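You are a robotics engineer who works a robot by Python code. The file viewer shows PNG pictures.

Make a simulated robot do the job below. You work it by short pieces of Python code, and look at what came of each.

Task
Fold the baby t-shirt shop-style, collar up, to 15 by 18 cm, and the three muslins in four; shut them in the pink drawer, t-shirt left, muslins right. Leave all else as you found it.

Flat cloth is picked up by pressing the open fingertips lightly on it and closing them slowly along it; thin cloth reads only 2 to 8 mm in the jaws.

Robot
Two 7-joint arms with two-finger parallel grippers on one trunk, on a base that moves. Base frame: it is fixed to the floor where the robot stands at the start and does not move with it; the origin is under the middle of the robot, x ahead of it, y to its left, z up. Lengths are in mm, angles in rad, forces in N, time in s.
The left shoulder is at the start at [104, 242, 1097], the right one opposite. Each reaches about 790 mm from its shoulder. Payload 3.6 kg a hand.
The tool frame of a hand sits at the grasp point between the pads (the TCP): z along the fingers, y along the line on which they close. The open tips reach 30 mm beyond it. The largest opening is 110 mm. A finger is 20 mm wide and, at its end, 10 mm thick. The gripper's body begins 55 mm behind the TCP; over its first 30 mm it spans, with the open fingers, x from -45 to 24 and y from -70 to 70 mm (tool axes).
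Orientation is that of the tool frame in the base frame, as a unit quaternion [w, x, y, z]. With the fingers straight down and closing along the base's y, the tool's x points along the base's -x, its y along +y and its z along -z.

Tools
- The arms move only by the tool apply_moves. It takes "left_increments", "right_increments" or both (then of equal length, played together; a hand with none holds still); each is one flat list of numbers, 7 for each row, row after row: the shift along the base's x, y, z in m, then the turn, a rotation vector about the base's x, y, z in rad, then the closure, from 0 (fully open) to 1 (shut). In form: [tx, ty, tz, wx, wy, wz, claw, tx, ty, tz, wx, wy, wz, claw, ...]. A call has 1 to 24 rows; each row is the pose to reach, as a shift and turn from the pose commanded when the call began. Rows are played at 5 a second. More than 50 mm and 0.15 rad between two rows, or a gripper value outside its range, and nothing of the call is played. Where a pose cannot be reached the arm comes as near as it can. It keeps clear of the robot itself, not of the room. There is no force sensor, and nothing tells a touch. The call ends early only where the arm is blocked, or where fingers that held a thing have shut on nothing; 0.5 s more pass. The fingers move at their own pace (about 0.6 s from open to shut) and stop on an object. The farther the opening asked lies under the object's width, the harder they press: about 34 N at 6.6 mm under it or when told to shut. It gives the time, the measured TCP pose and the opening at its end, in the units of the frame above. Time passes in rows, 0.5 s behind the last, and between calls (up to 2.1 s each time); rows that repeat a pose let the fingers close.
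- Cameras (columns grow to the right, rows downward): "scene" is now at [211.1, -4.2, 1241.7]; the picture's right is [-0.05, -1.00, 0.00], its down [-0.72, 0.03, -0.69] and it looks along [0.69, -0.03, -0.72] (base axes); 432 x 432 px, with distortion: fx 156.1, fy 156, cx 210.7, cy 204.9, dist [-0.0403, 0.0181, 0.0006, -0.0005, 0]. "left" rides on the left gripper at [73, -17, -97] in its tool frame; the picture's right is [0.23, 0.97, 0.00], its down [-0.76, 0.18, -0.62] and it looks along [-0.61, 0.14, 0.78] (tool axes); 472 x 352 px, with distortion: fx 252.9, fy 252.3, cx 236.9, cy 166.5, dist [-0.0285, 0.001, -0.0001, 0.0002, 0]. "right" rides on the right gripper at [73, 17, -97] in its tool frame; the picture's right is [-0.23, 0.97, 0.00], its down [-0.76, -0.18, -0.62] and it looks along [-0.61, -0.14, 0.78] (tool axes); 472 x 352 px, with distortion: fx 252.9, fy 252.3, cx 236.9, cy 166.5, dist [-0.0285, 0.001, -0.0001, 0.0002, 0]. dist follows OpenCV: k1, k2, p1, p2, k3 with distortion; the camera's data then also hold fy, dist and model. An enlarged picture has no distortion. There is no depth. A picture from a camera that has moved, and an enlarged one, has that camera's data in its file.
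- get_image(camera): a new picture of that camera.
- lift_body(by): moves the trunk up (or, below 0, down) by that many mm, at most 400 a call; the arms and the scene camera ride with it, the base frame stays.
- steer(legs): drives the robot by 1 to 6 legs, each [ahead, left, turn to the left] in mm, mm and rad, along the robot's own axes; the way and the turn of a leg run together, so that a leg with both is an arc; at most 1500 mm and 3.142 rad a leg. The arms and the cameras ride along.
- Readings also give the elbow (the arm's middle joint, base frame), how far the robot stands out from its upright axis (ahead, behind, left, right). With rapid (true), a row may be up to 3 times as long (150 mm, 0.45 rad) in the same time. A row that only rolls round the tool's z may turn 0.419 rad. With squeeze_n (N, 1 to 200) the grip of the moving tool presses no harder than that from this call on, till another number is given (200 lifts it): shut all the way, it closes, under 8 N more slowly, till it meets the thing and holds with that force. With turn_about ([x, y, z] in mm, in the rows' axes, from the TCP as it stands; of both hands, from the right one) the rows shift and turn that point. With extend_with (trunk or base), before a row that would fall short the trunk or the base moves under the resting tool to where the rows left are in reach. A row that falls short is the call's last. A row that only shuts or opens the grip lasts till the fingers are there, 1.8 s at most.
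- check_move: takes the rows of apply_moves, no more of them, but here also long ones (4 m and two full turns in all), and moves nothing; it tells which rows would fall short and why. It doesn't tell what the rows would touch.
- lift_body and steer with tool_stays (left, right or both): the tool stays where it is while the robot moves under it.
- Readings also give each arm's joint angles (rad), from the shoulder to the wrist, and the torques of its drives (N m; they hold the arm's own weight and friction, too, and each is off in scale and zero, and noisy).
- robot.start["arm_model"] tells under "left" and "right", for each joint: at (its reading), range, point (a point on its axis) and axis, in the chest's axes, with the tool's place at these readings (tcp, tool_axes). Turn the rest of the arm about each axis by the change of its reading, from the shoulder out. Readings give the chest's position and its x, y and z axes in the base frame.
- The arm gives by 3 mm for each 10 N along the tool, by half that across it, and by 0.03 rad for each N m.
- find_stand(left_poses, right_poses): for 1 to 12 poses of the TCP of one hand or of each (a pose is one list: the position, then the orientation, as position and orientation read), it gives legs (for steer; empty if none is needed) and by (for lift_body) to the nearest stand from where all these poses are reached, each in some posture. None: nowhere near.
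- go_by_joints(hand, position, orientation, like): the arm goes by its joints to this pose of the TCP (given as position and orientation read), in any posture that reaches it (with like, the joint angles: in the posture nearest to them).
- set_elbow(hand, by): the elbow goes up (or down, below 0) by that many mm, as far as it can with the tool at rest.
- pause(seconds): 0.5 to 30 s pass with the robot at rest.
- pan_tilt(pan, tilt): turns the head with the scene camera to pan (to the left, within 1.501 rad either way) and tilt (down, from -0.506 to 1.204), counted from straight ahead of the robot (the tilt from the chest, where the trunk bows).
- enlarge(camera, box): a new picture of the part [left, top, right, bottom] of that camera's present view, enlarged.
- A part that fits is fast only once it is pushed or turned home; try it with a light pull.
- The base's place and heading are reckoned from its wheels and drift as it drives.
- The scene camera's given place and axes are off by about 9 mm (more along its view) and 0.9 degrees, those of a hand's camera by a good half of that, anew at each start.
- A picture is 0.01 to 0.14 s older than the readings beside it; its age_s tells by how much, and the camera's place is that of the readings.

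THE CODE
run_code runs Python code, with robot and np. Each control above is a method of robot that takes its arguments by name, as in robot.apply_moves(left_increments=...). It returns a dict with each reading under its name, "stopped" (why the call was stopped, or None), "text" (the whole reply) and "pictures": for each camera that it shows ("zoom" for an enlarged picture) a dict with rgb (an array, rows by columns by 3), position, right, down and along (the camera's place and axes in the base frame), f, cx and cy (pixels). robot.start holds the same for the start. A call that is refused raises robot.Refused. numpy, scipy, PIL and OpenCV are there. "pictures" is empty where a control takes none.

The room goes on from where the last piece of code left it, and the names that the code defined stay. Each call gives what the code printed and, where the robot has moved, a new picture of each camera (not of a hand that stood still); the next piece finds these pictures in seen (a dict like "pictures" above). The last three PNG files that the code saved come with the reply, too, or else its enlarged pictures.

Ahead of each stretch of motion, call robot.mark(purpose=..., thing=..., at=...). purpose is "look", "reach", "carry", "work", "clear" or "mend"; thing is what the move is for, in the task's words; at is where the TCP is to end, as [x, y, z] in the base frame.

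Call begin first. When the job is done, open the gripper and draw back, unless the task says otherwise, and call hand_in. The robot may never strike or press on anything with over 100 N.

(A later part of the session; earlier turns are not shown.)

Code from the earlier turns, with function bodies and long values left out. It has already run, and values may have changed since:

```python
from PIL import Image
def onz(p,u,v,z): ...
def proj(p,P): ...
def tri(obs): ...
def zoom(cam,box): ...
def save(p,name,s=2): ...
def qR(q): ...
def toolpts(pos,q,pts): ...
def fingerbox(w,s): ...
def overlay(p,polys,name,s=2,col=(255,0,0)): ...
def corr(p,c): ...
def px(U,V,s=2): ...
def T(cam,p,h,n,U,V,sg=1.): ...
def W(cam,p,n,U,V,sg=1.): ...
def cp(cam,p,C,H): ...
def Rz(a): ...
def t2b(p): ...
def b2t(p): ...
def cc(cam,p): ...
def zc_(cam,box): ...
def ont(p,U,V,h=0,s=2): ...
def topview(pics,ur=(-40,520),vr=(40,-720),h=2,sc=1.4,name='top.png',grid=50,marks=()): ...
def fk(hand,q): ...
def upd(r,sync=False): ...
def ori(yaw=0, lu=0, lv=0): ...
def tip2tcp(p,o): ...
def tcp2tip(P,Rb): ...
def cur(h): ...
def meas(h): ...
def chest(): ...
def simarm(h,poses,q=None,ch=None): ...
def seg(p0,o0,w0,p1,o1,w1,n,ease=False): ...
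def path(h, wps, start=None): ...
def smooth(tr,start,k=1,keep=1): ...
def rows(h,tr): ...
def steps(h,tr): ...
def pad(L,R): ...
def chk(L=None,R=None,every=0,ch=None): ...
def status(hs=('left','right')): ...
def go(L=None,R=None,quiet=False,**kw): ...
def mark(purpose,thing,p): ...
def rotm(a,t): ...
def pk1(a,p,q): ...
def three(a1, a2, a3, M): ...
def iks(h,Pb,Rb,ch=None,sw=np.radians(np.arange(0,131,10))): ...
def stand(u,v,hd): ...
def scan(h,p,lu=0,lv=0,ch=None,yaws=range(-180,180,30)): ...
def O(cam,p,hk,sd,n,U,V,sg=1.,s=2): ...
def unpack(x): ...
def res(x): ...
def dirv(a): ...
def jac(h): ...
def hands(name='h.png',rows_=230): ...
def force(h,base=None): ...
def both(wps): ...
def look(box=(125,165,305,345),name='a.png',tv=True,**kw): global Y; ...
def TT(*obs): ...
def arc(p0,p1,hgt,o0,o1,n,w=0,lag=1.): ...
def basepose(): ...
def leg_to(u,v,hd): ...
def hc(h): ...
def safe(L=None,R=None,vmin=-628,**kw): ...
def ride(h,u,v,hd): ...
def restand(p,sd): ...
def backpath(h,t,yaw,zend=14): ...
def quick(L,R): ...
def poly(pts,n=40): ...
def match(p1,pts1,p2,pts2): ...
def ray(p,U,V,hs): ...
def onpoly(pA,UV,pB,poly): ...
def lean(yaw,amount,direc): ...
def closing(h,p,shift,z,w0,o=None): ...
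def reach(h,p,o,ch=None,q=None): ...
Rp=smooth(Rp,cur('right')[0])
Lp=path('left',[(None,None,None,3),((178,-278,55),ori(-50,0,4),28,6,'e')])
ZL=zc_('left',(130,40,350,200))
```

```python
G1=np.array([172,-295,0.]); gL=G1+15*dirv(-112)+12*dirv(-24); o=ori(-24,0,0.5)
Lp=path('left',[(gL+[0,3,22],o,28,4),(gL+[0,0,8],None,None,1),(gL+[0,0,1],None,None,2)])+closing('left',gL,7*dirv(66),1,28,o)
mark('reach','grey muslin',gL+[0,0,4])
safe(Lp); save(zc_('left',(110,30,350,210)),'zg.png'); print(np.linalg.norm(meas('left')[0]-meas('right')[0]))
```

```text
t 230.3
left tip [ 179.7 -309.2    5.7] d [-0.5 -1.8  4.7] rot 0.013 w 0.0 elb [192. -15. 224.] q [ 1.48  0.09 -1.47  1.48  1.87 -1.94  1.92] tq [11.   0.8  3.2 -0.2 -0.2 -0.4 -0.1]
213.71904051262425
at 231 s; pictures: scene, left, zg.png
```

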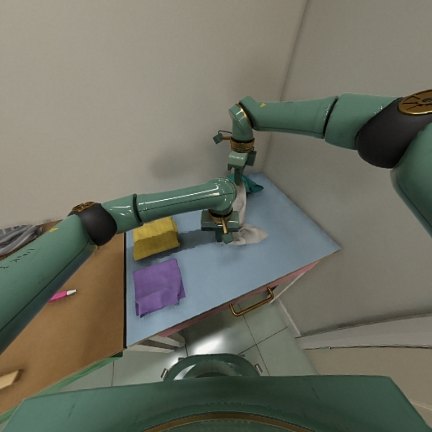

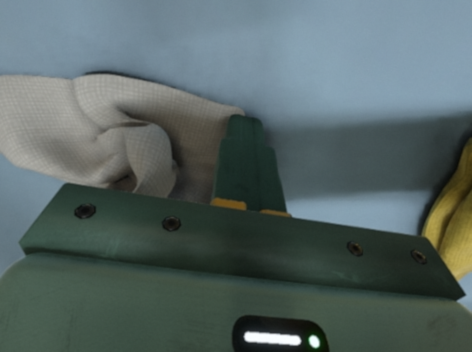

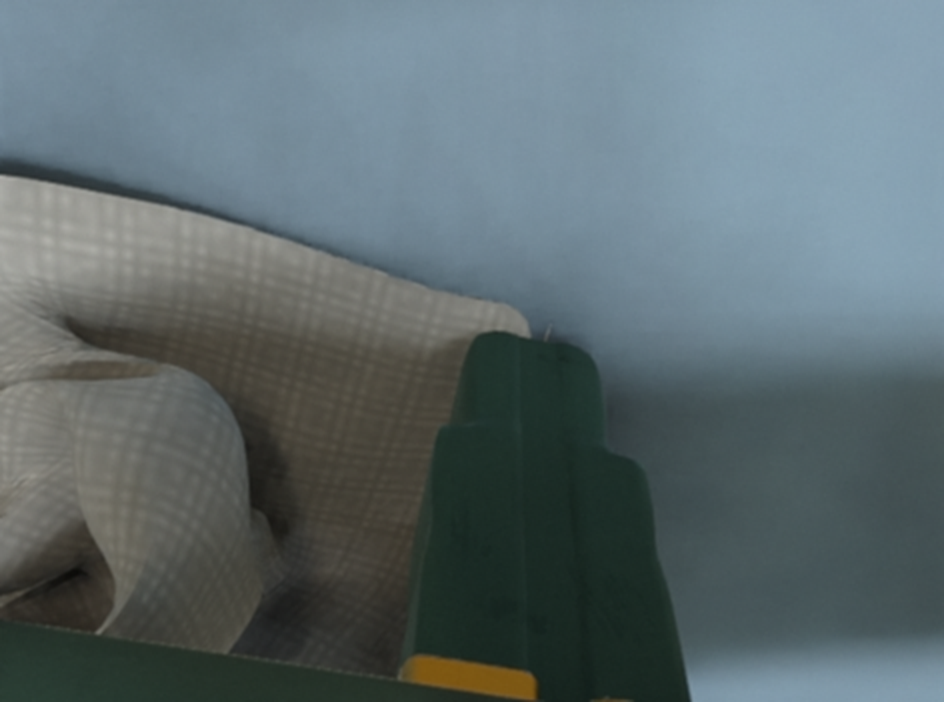

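```python
p=cur('left')[0]
Lp=path('left',[(p+[0,0,12],None,0,1),((186,-300,45),ori(-32,0,2),0,2)])
mark('work','grey muslin',(282,-320,268))
safe(Lp); hands(rows_=240)
```

```text
t 231.7
left tip [ 186.7 -300.    45.6] d [0.7 0.  0.6] rot 0.007 w 0.0 elb [202.  -3. 242.] q [ 1.54  0.13 -1.42  1.55  1.97 -2.02  1.83] tq [14.9 -2.1  6.9  1.   0.   0.  -0.1]
at 232 s; pictures: scene, left, h.png
```

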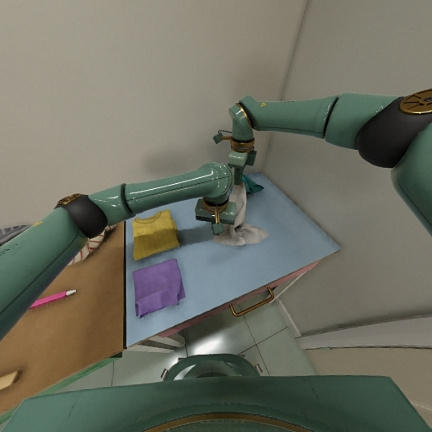

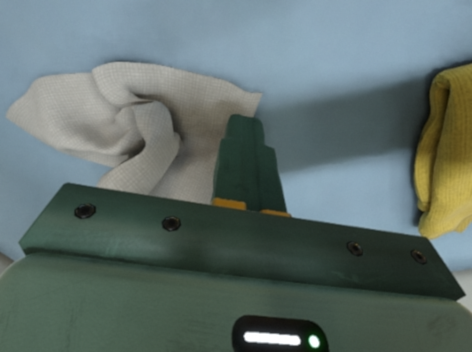

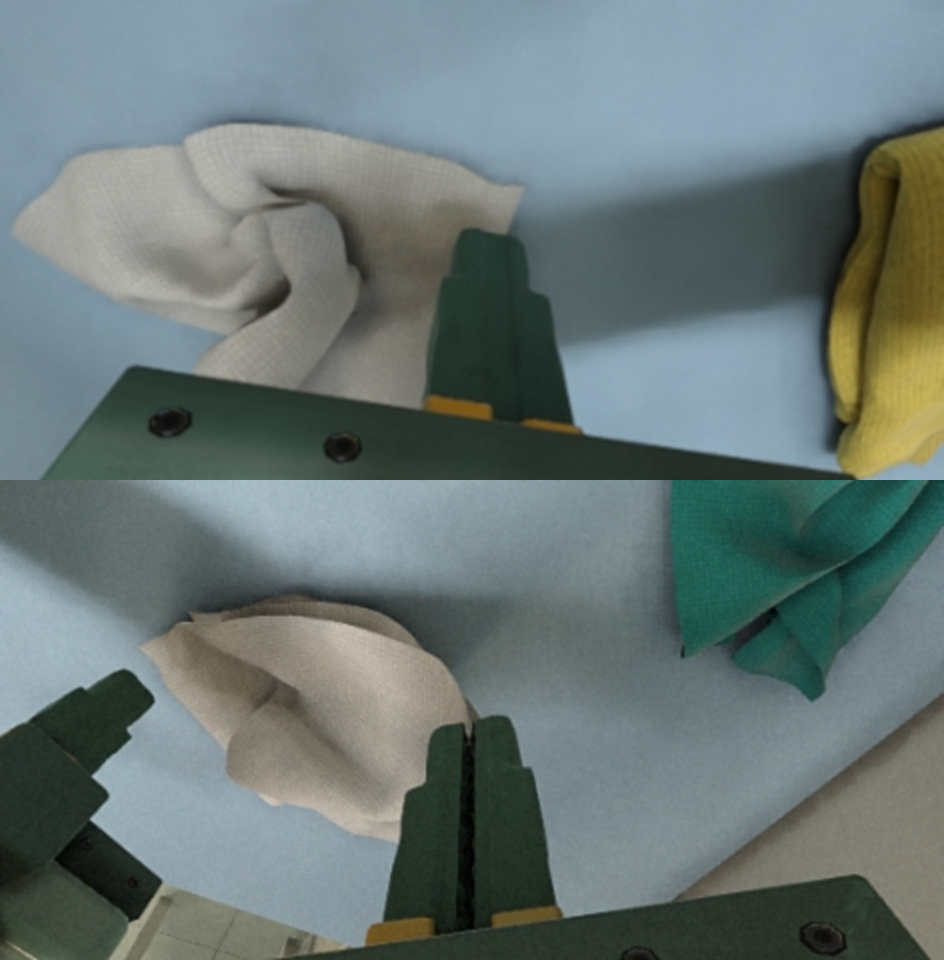

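```python
ZL=zc_('left',(130,40,350,200)); topview([ZL],ur=(130,250),vr=(-260,-380),sc=7,grid=10,h=1); save(ZL,'zl.png')
ZG=zc_('right',(50,40,190,150)); save(ZG,'zg.png')
```

```text
at 232 s; pictures: top.png, zl.png, zg.png
```

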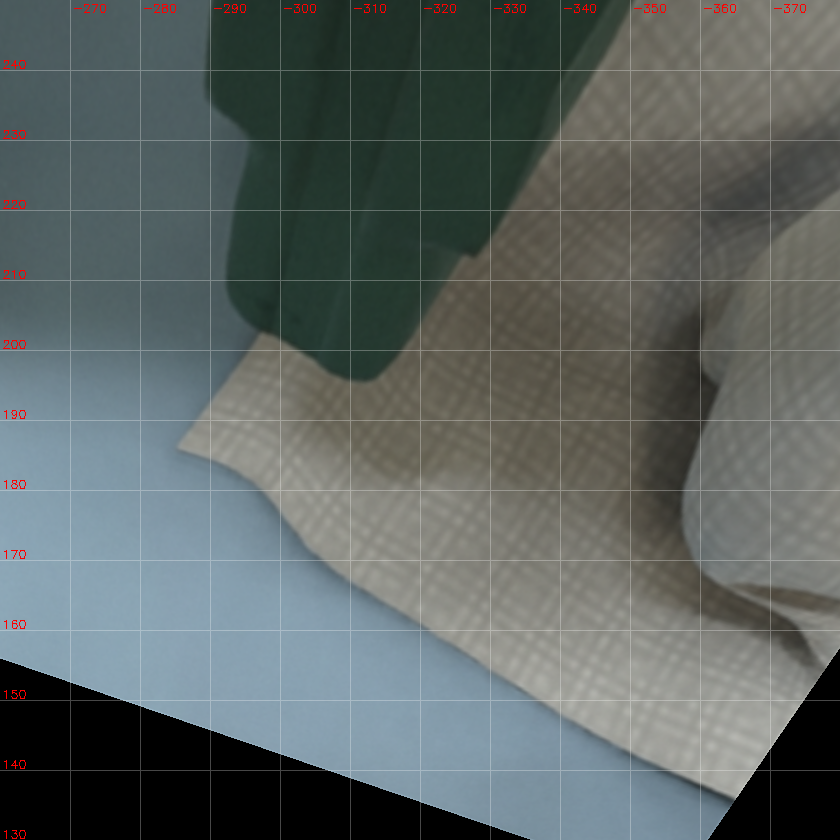

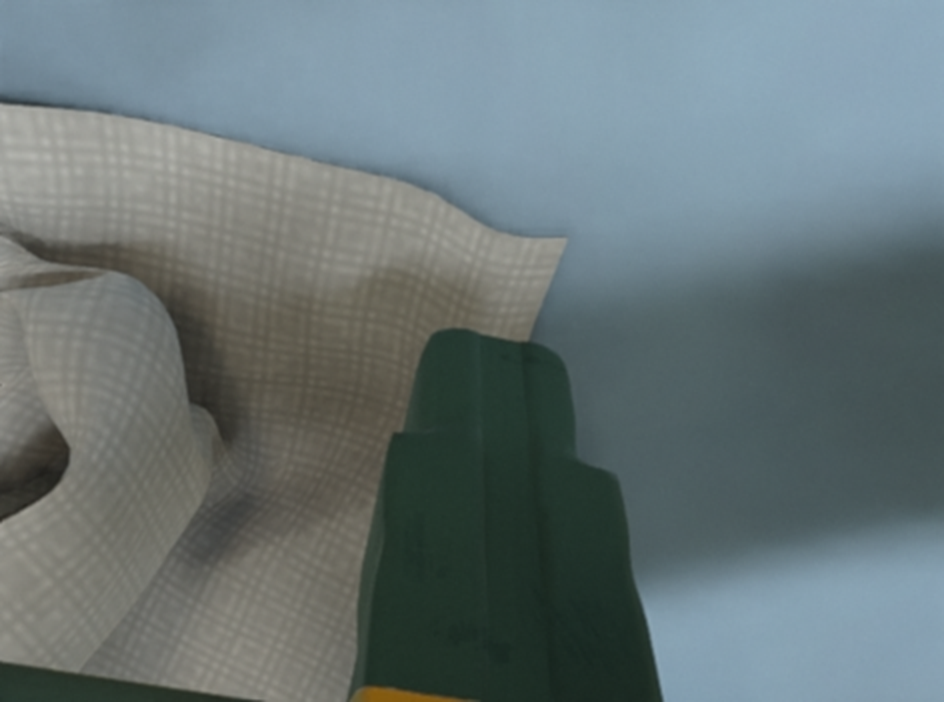

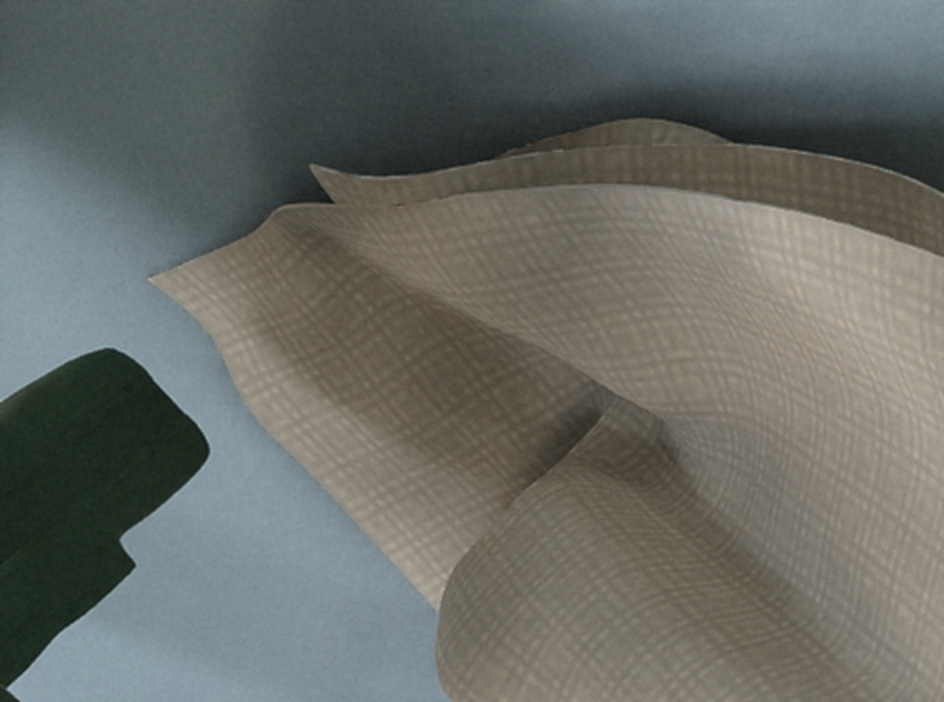

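```python
print('G1',TT((ZL,567,238),(ZG,148,278)))
print('kink',TT((ZL,410,182),(ZG,240,400)))
YG=zc_('scene',(195,205,245,255)); save(YG,'yg2.png')
print([ont(ZG,310,164,h) for h in (1,8,16)]); print([ont(ZG,283,207,h) for h in (1,8,16)])
```

```text
G1 (array([ 186.5, -287.6,   -2.1]), [2.2, 2.2])
kink (array([ 169.9, -307.6,   -2.6]), [0.4, 0.4])
[array([ 221.5, -309.4,    1. ]), array([ 225.4, -311.3,    8. ]), array([ 229.8, -313.5,   16. ])]
[array([ 212.1, -307.2,    1. ]), array([ 216.2, -309.2,    8. ]), array([ 220.9, -311.5,   16. ])]
at 232 s; pictures: yg2.png
```

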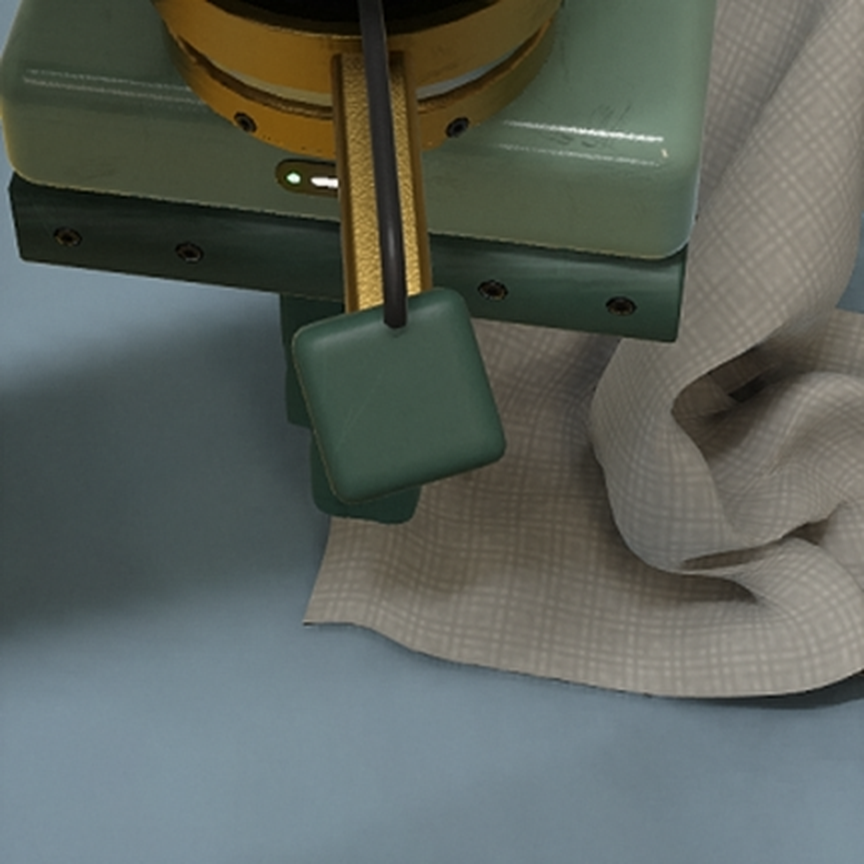

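```python
G1=np.array([185,-286,0.]); gL=G1+22.5*dirv(-126)+9*dirv(-36); o=ori(-36,0,0)
def closing(h,p,shift,z,w0,o=None,step=4):
    p=np.array(p,float); p[2]=z; out=[]; o=o or cur(h)[1]
    ws=list(np.arange(w0-step,11,-step))+[0,0]
    for w in ws: out.append((p+np.array(shift,float)*(w0-w)/w0,o,float(w)))
    return out
Lp=path('left',[(gL+[0,1,22],o,33,3),(gL+[0,0,8],None,None,1),(gL+[0,0,1.5],None,None,2)])+closing('left',gL,8*dirv(54),1.5,33,o)
mark('mend','grey muslin',gL+[0,0,4])
safe(Lp); save(zc_('left',(110,30,350,210)),'zg.png'); print(np.linalg.norm(meas('left')[0]-meas('right')[0]))
```

```text
t 235.3
left tip [ 183.  -304.     5.5] d [-0.8 -0.9  4. ] rot 0.005 w 2.2 elb [191. -14. 220.] q [ 1.46  0.09 -1.45  1.48  1.88 -1.99  1.72] tq [11.   0.7  3.2 -0.1 -0.4 -0.4 -0.2]
214.88840925278714
at 235 s; pictures: scene, left, zg.png
```

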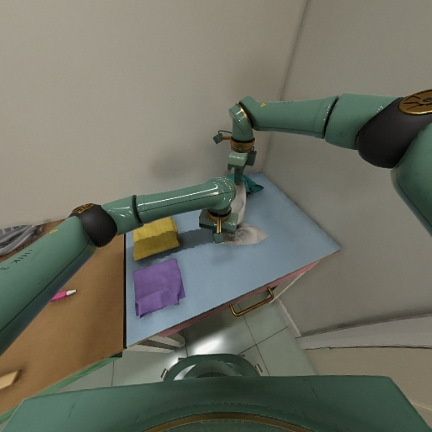

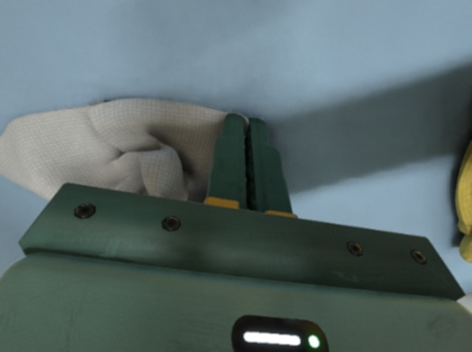

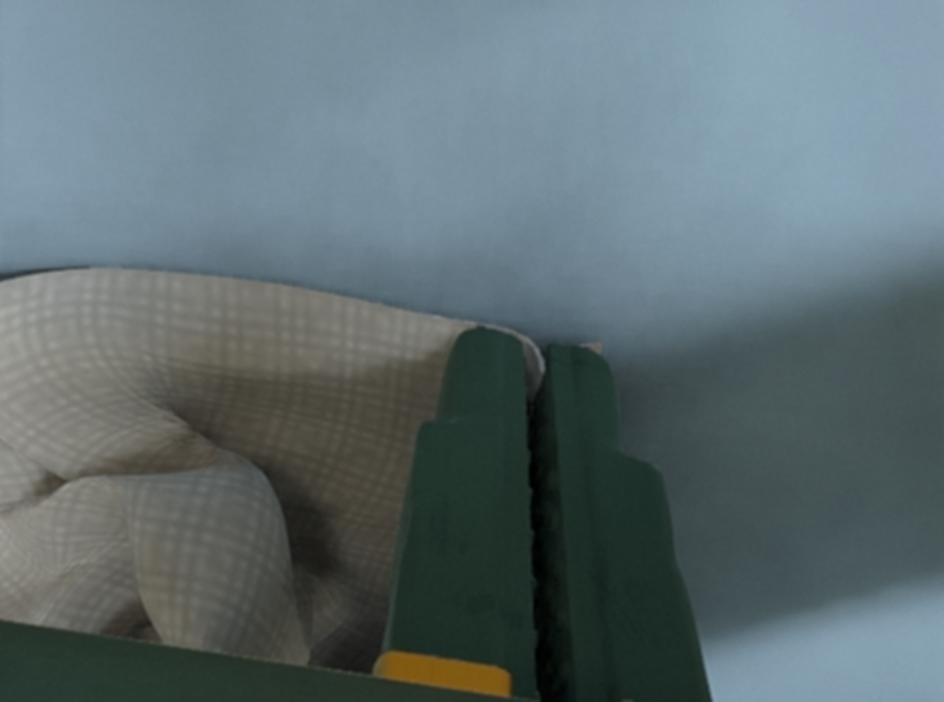

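```python
def pairpath(keys,ns):
    # keys: (centre(3), dir deg (right-left), dist, dz(right-left), oL, oR)
    L=[];R=[]
    for k0,k1,n in zip(keys,keys[1:],ns):
        for i in range(1,n+1):
            s=i/n; c=np.array(k0[0])*(1-s)+np.array(k1[0])*s; a,d,dz=[k0[j]*(1-s)+k1[j]*s for j in (1,2,3)]
            hv=dirv(a)*np.sqrt(d*d-dz*dz)/2+[0,0,dz/2]
            eL=np.array(k0[4])*(1-s)+np.array(k1[4])*s; eR=np.array(k0[5])*(1-s)+np.array(k1[5])*s
            L.append((c-hv,ori(*eL),0)); R.append((c+hv,ori(*eR),0))
    return L,R
pl,pr=meas('left')[0],meas('right')[0]; dd=pr-pl
k0=((pl+pr)/2,np.degrees(np.arctan2(dd[1],dd[0])),np.linalg.norm(dd),dd[2],(-36,0,0),(-134,0,2)); print(k0)
keys=[k0,((235,-360,150),-62,212,70,(-58,0,4),(-152,0,4)),((210,-355,260),-115,212,10,(-115,0,10),(-205,0,8)),((172,-345,300),-180,212,0,(-180,0,14),(-270,0,4))]
Lp,Rp=pairpath(keys,(4,8,9)); Lp=smooth(Lp,cur('left')[0]); Rp=smooth(Rp,cur('right')[0])
chk(Lp,Rp)
```

```text
(array([ 240.393, -365.438,   72.407]), np.float64(-46.97153129865401), np.float64(214.88840925278714), np.float64(133.71662642301013), (-36, 0, 0), (-134, 0, 2))
left 21 rows; step 32 mm 0.126 rad | err max 0.0 elbow v min -86 z min 233 end [174. -86. 339.] [ 1.78 -0.18 -0.62  0.96  2.25 -2.84 -0.61] dq max 0.15
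right 21 rows; step 18 mm 0.126 rad | err max 0.0 elbow v min -583 z min 409 end [-101. -566.  521.] [ 2.61  0.53 -1.79  2.   -1.51  1.89  2.  ] dq max 0.17
every row is in reach
at 235 s; pictures: scene
```

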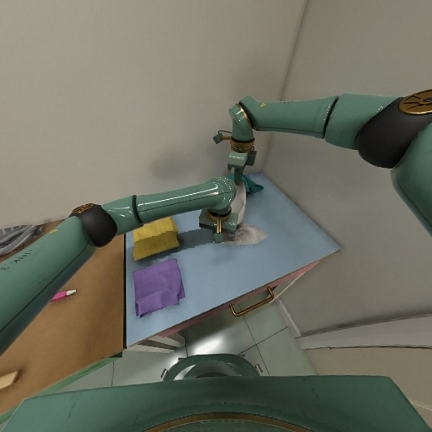

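```python
keys=[k0,((235,-360,150),-62,212,70,(-58,0,6),(-152,0,4)),((210,-355,255),-115,212,10,(-115,-4,16),(-205,0,8)),((172,-345,292),-180,212,0,(-180,-4,26),(-270,0,4))]
Lp,Rp=pairpath(keys,(4,8,9)); Lp=smooth(Lp,cur('left')[0]); Rp=smooth(Rp,cur('right')[0])
chk(Lp,Rp); mark('work','grey muslin',Lp[-1][0])
safe(Lp,Rp); look(box=(130,110,330,330),tv=False); hands(rows_=240)
```

```text
left 21 rows; step 32 mm 0.127 rad | err max 0.0 elbow v min -72 z min 232 end [179. -72. 276.] [ 1.57 -0.15 -0.48  1.31  2.02 -2.73 -0.68] dq max 0.13
right 21 rows; step 18 mm 0.126 rad | err max 0.0 elbow v min -585 z min 409 end [ -98. -568.  517.] [ 2.59  0.54 -1.79  2.02 -1.52  1.88  2.02] dq max 0.17
every row is in reach
t 240.0
left tip [ 278.3 -344.3  291.6] d [ 0.3  0.7 -0.4] rot 0.007 w 2.2 elb [197. -44. 296.] q [ 1.65 -0.03 -0.68  1.31  2.01 -2.44 -0.82] tq [16.6 -0.1  4.7  2.3 -0.2  0.3 -0.1]
right tip [  65.9 -343.8  293.2] d [-0.1  1.2  1.2] rot 0.006 w 1.9 elb [-100. -565.  523.] q [ 2.61  0.53 -1.81  2.02 -1.49  1.86  2.02] tq [10.5  0.7  2.8 -5.4 -0.  -0.   0.1]
at 241 s; pictures: scene, right, left, a.png, h.png
```

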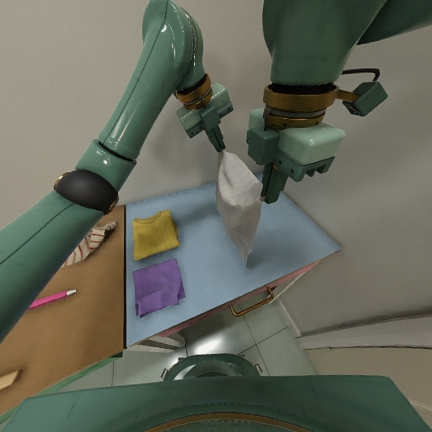

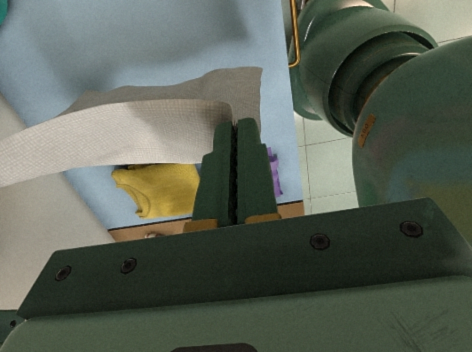

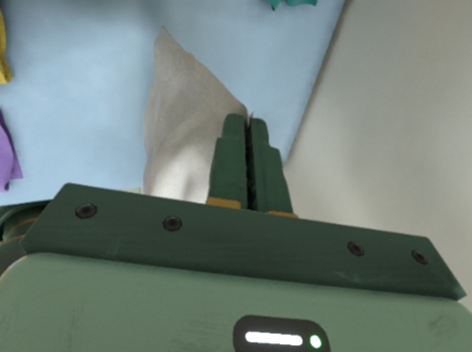

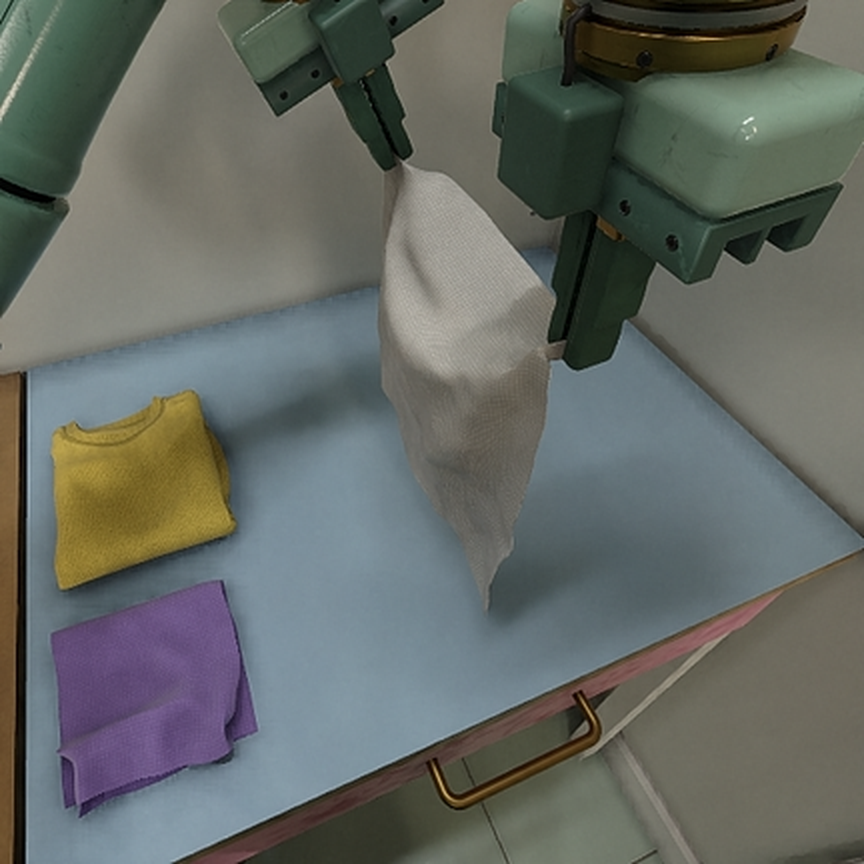

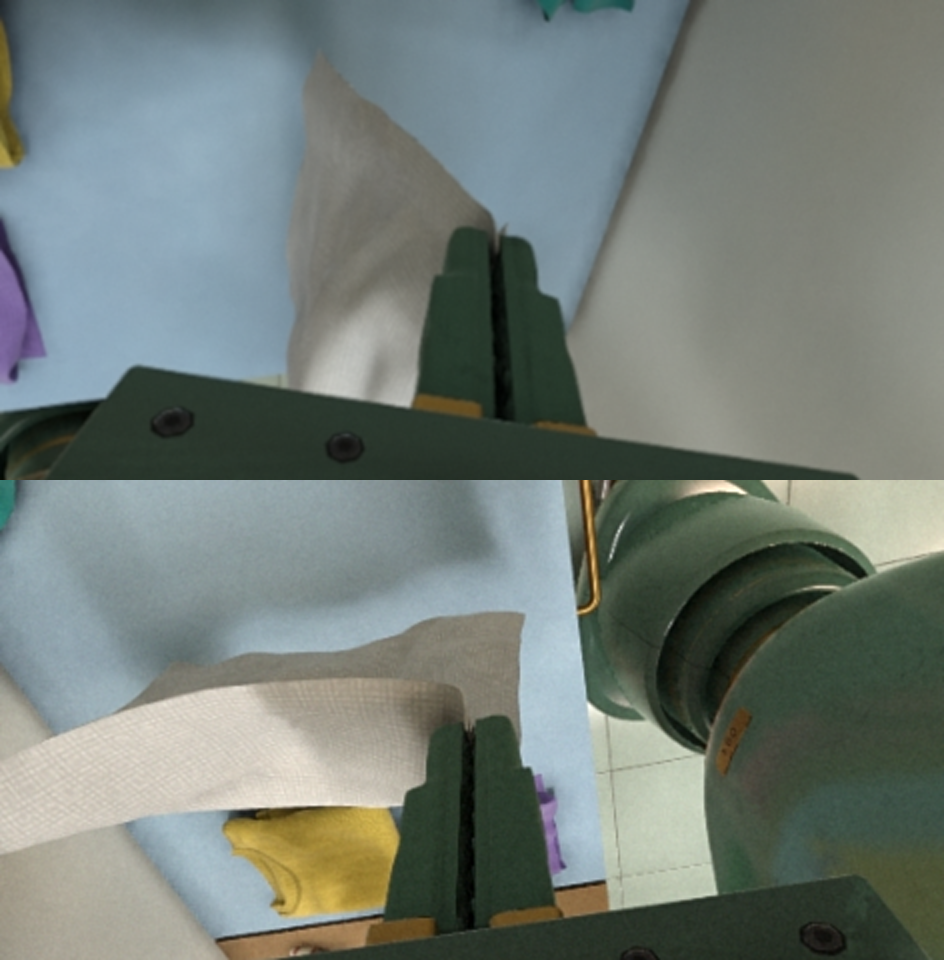

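```python
pl=hc('left'); pr=hc('right')
Cn=TT((Y,487,610),(pr,524,133)); Cf=TT((pl,320,53),(pr,178,183)); print(Cn,Cf,np.linalg.norm(Cn[0]-Cf[0]))
print(TT((pl,320,53),(Y,382,385)))
YZ=zc_('scene',(200,135,290,225)); save(YZ,'a.png'); save(pr,'r.png')
```

```text
(array([  43.9, -324.5,   71.7]), [3.3, 3.3]) (array([ 298.4, -347. ,   58.4]), [0.3, 0.3]) 255.838601465846
(array([ 296. , -350.4,   41. ]), [0.3, 0.3])
at 241 s; pictures: a.png, r.png
```

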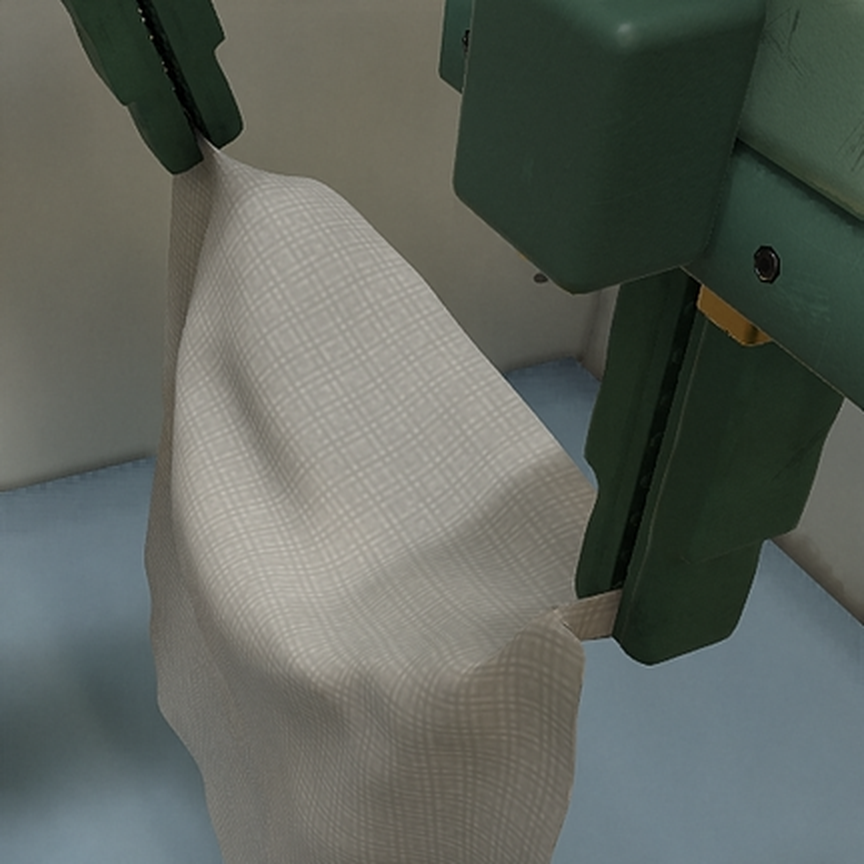

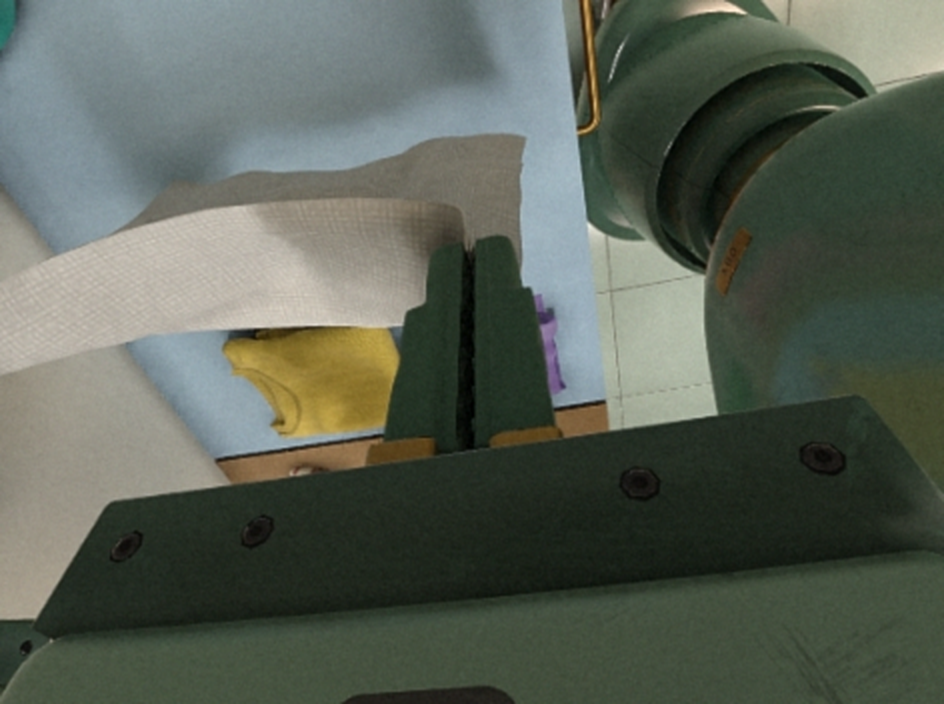

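```python
uL,uR=281.,63.
Lp=path('left',[((uL,-343,250),ori(-180,-3,24),None,2),((uL,-333,222),None,None,2),((uL,-252,168),ori(-180,-2,16),None,5),((uL,-178,112),ori(-180,0,10),None,5)]); Lp=smooth(Lp,cur('left')[0])
Rp=path('right',[((uR,-352,250),None,None,2),((uR,-342,222),None,None,2),((uR,-258,168),ori(-270,0,0),None,5),((uR,-180,112),ori(-270,0,-4),None,5)]); Rp=smooth(Rp,cur('right')[0])
chk(Lp,Rp); mark('work','grey muslin',(uL,-178,112))
safe(Lp,Rp); look(box=(140,170,300,330),ur=(0,360),vr=(-130,-430),sc=2.5,grid=20); hands(rows_=240)
```

```text
left 14 rows; step 21 mm 0.028 rad | err max 0.0 elbow v min -43 z min 191 end [195. 100. 191.] [ 1.28  0.42 -0.81  1.74  2.16 -2.53 -0.79] dq max 0.05
right 14 rows; step 21 mm 0.014 rad | err max 0.0 elbow v min -577 z min 423 end [  34. -468.  423.] [ 2.16  0.08 -1.82  2.07 -1.74  1.36  2.75] dq max 0.07
every row is in reach
t 244.2
left tip [ 281.6 -178.1  112.1] d [ 0.6 -0.1  0.1] rot 0.003 w 2.2 elb [199. 107. 202.] q [ 1.32  0.45 -0.87  1.74  2.14 -2.44 -0.83] tq [15.2  1.   6.1  1.4 -0.   0.  -0.2]
right tip [  63.3 -178.8  112.9] d [0.3 1.2 0.9] rot 0.005 w 1.9 elb [  34. -466.  424.] q [ 2.16  0.08 -1.81  2.06 -1.74  1.37  2.76] tq [12.3  2.5  4.  -1.7 -0.  -0.1  0.1]
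at 244 s; pictures: scene, right, left, a.png, top.png, h.png
```

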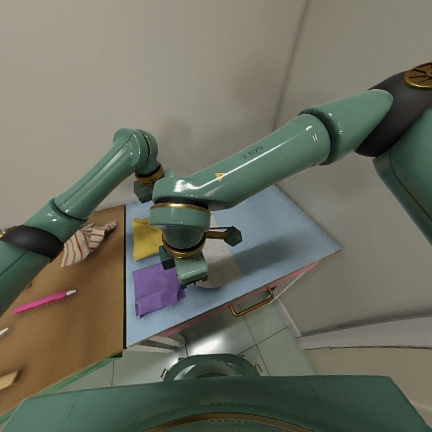

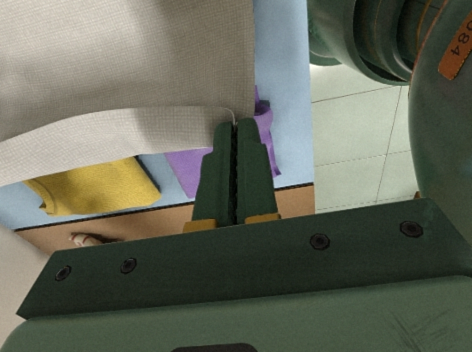

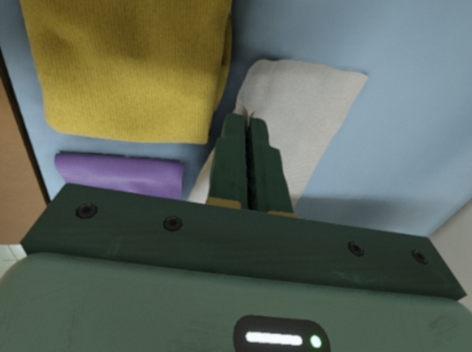

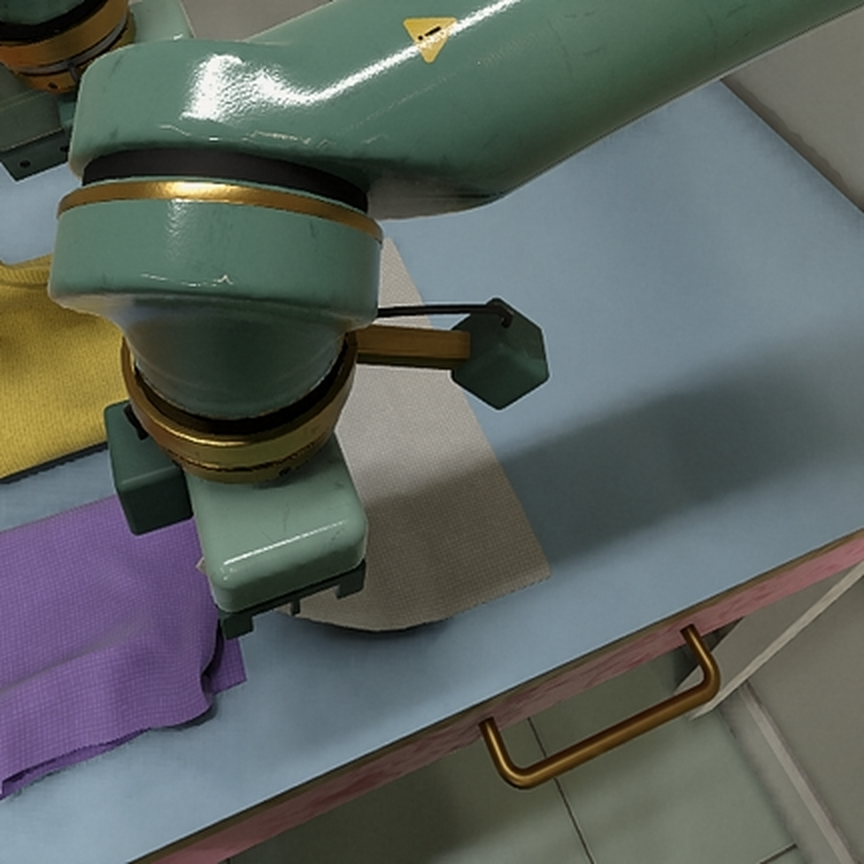

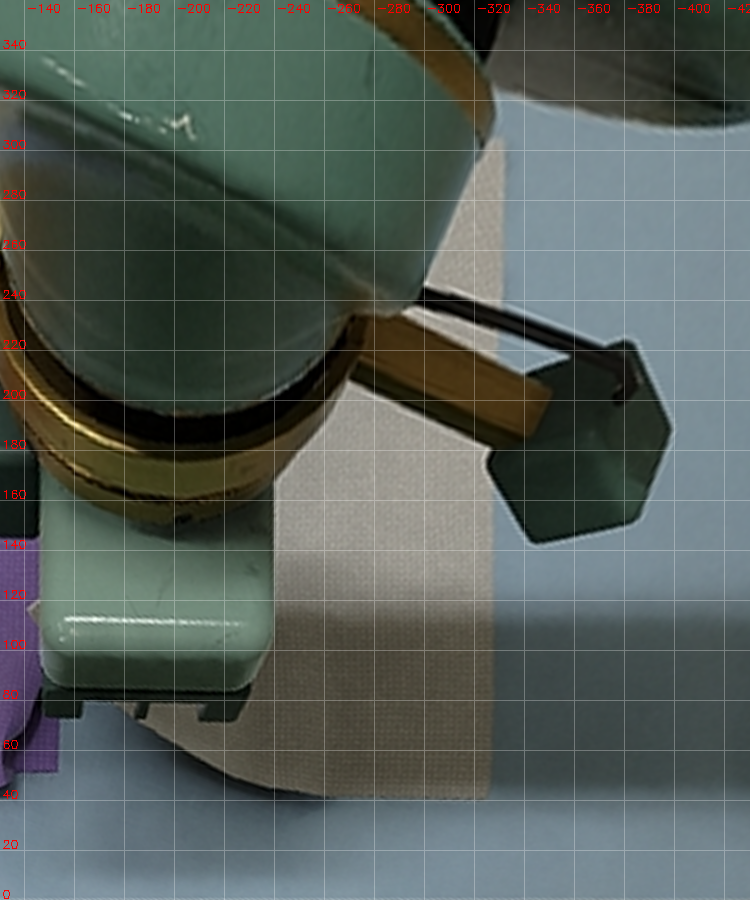

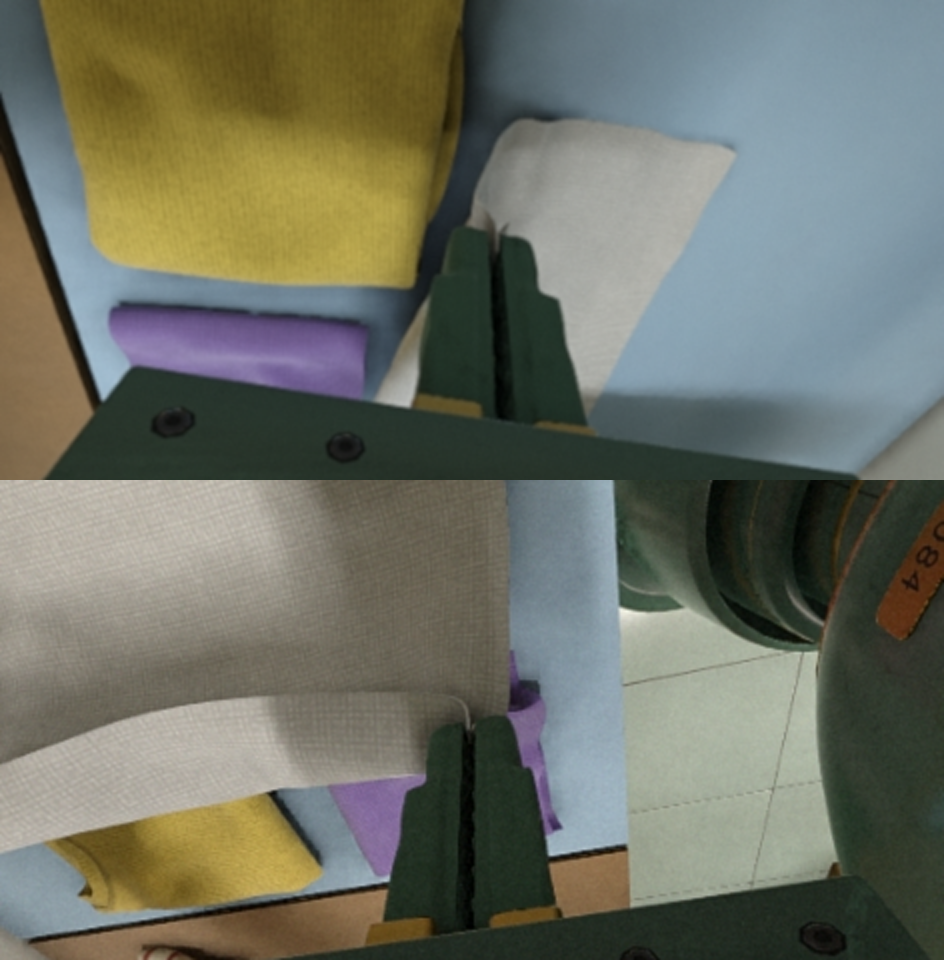

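```python
D_=np.array([41,-326,0.]);C_=np.array([304,-332,0.]); e1=(C_-D_)/np.linalg.norm(C_-D_); e2=np.array([-e1[1],e1[0],0])
tL=C_-11*e1+46*e2; tR=D_+28*e1+23*e2; print(tL,tR,np.linalg.norm(tL-tR))
def backpath(h,t,yaw,lv,zend=15,a=(62,17,3)):
    p=path(h,[(t+a[0]*e2+[0,0,85],ori(yaw,0,lv),None,5),(t+a[1]*e2+[0,0,38],ori(yaw,0,lv),None,4),(t+a[2]*e2+[0,0,zend],None,None,3,'e')]); return smooth(p,cur(h)[0],k=2)
Lp=backpath('left',tL,-181,10,a=(52,15,3)); Rp=backpath('right',tR,-271,3)
mark('work','grey muslin',tL+[0,0,15])
chk(Lp,Rp); safe(Lp,Rp); look(box=(140,170,300,330),ur=(0,360),vr=(-130,-430),sc=2.5,grid=20); hands(rows_=240)
```

```text
[ 294.052 -285.761    0.   ] [  69.517 -303.645    0.   ] 225.24578196137128
left 12 rows; step 15 mm 0.003 rad | err max 0.0 elbow v min -2 z min 150 end [159.  -2. 150.] [ 1.16  0.07 -0.79  1.31  1.56 -2.22 -1.22] dq max 0.06
right 12 rows; step 16 mm 0.025 rad | err max 0.0 elbow v min -530 z min 387 end [  17. -530.  387.] [ 2.07  0.27 -2.14  2.14 -1.97  1.26  2.71] dq max 0.03
every row is in reach
t 247.8
left tip [ 294.9 -281.8   14.5] d [ 0.8  0.9 -0.5] rot 0.002 w 2.2 elb [157.  -3. 148.] q [ 1.15  0.06 -0.77  1.31  1.55 -2.24 -1.22] tq [16.4 -3.1  4.5  3.4 -0.1  0.2 -0.1]
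right tip [  70.4 -299.6   15.1] d [0.8 1.  0.1] rot 0.007 w 1.9 elb [  18. -528.  389.] q [ 2.08  0.27 -2.15  2.14 -1.96  1.25  2.73] tq [13.   0.6  3.2 -0.4 -0.1  0.   0.1]
at 248 s; pictures: scene, right, left, a.png, top.png, h.png
```

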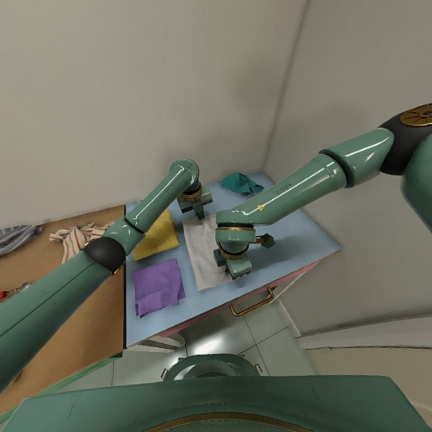

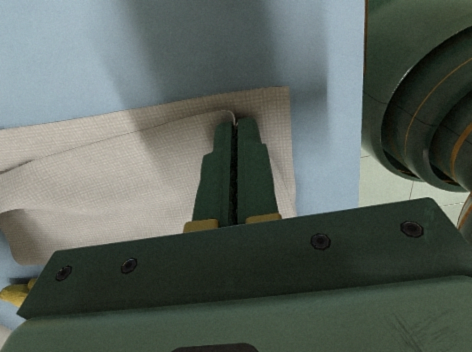

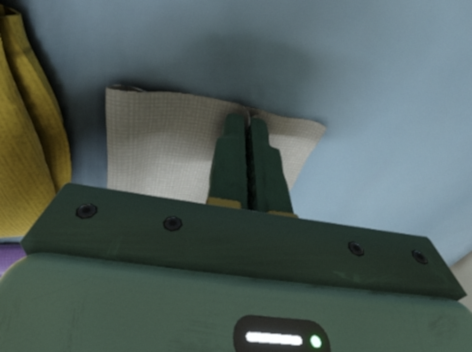

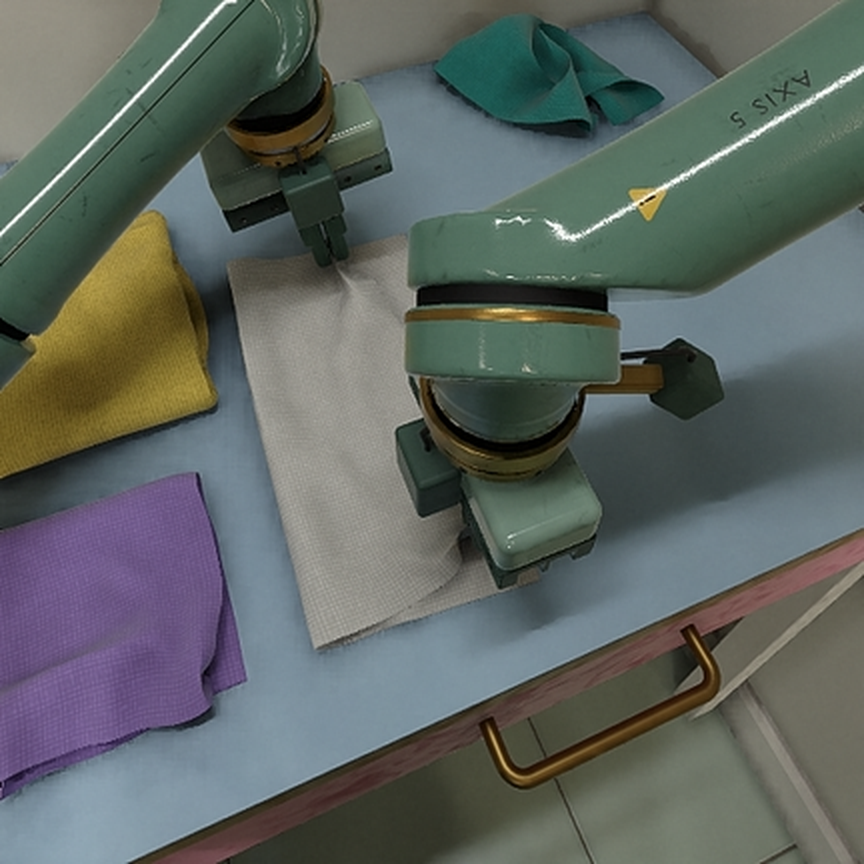

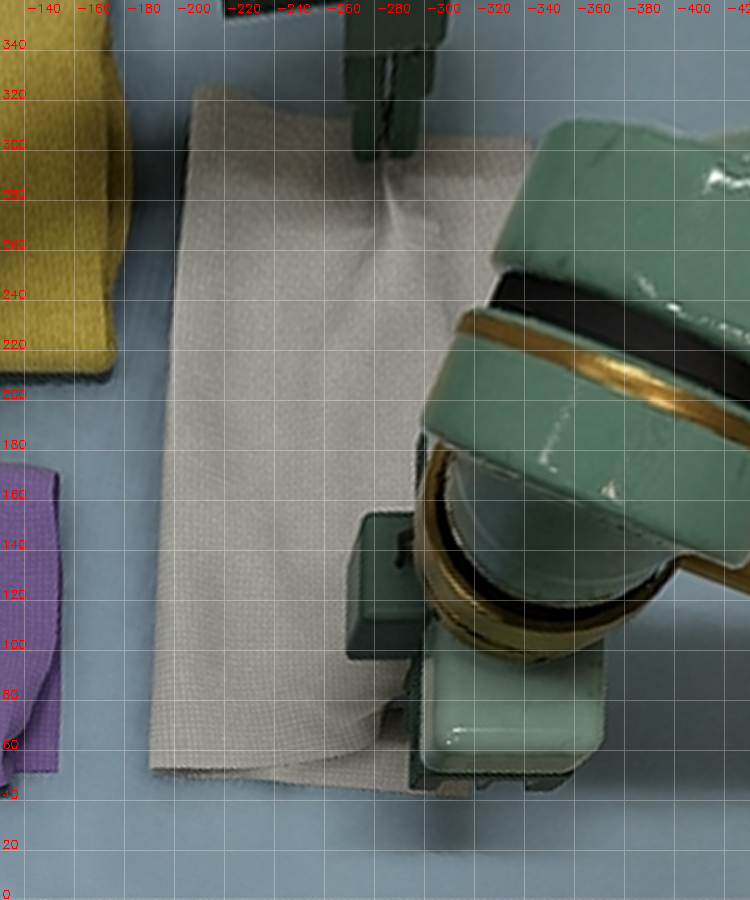

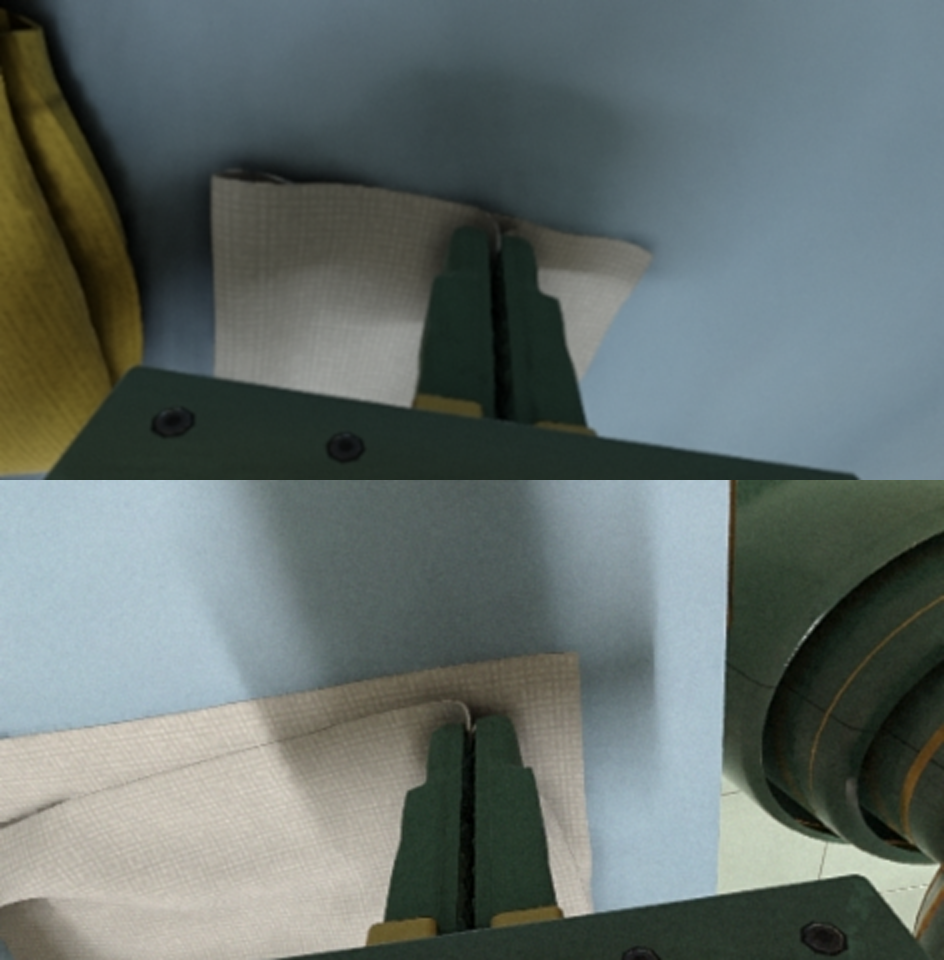

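```python
pl=hc('left'); pr=hc('right')
a=topview([pr],ur=(20,340),vr=(-180,-370),sc=2.6,grid=10,h=2,name='t1.png')
b=topview([pl],ur=(20,340),vr=(-180,-370),sc=2.6,grid=10,h=2,name='t2.png')
Image.fromarray(np.hstack([np.array(Image.open('t1.png')),np.array(Image.open('t2.png'))])).save('top.png')
```

```text
at 248 s; pictures: t1.png, t2.png, top.png
```

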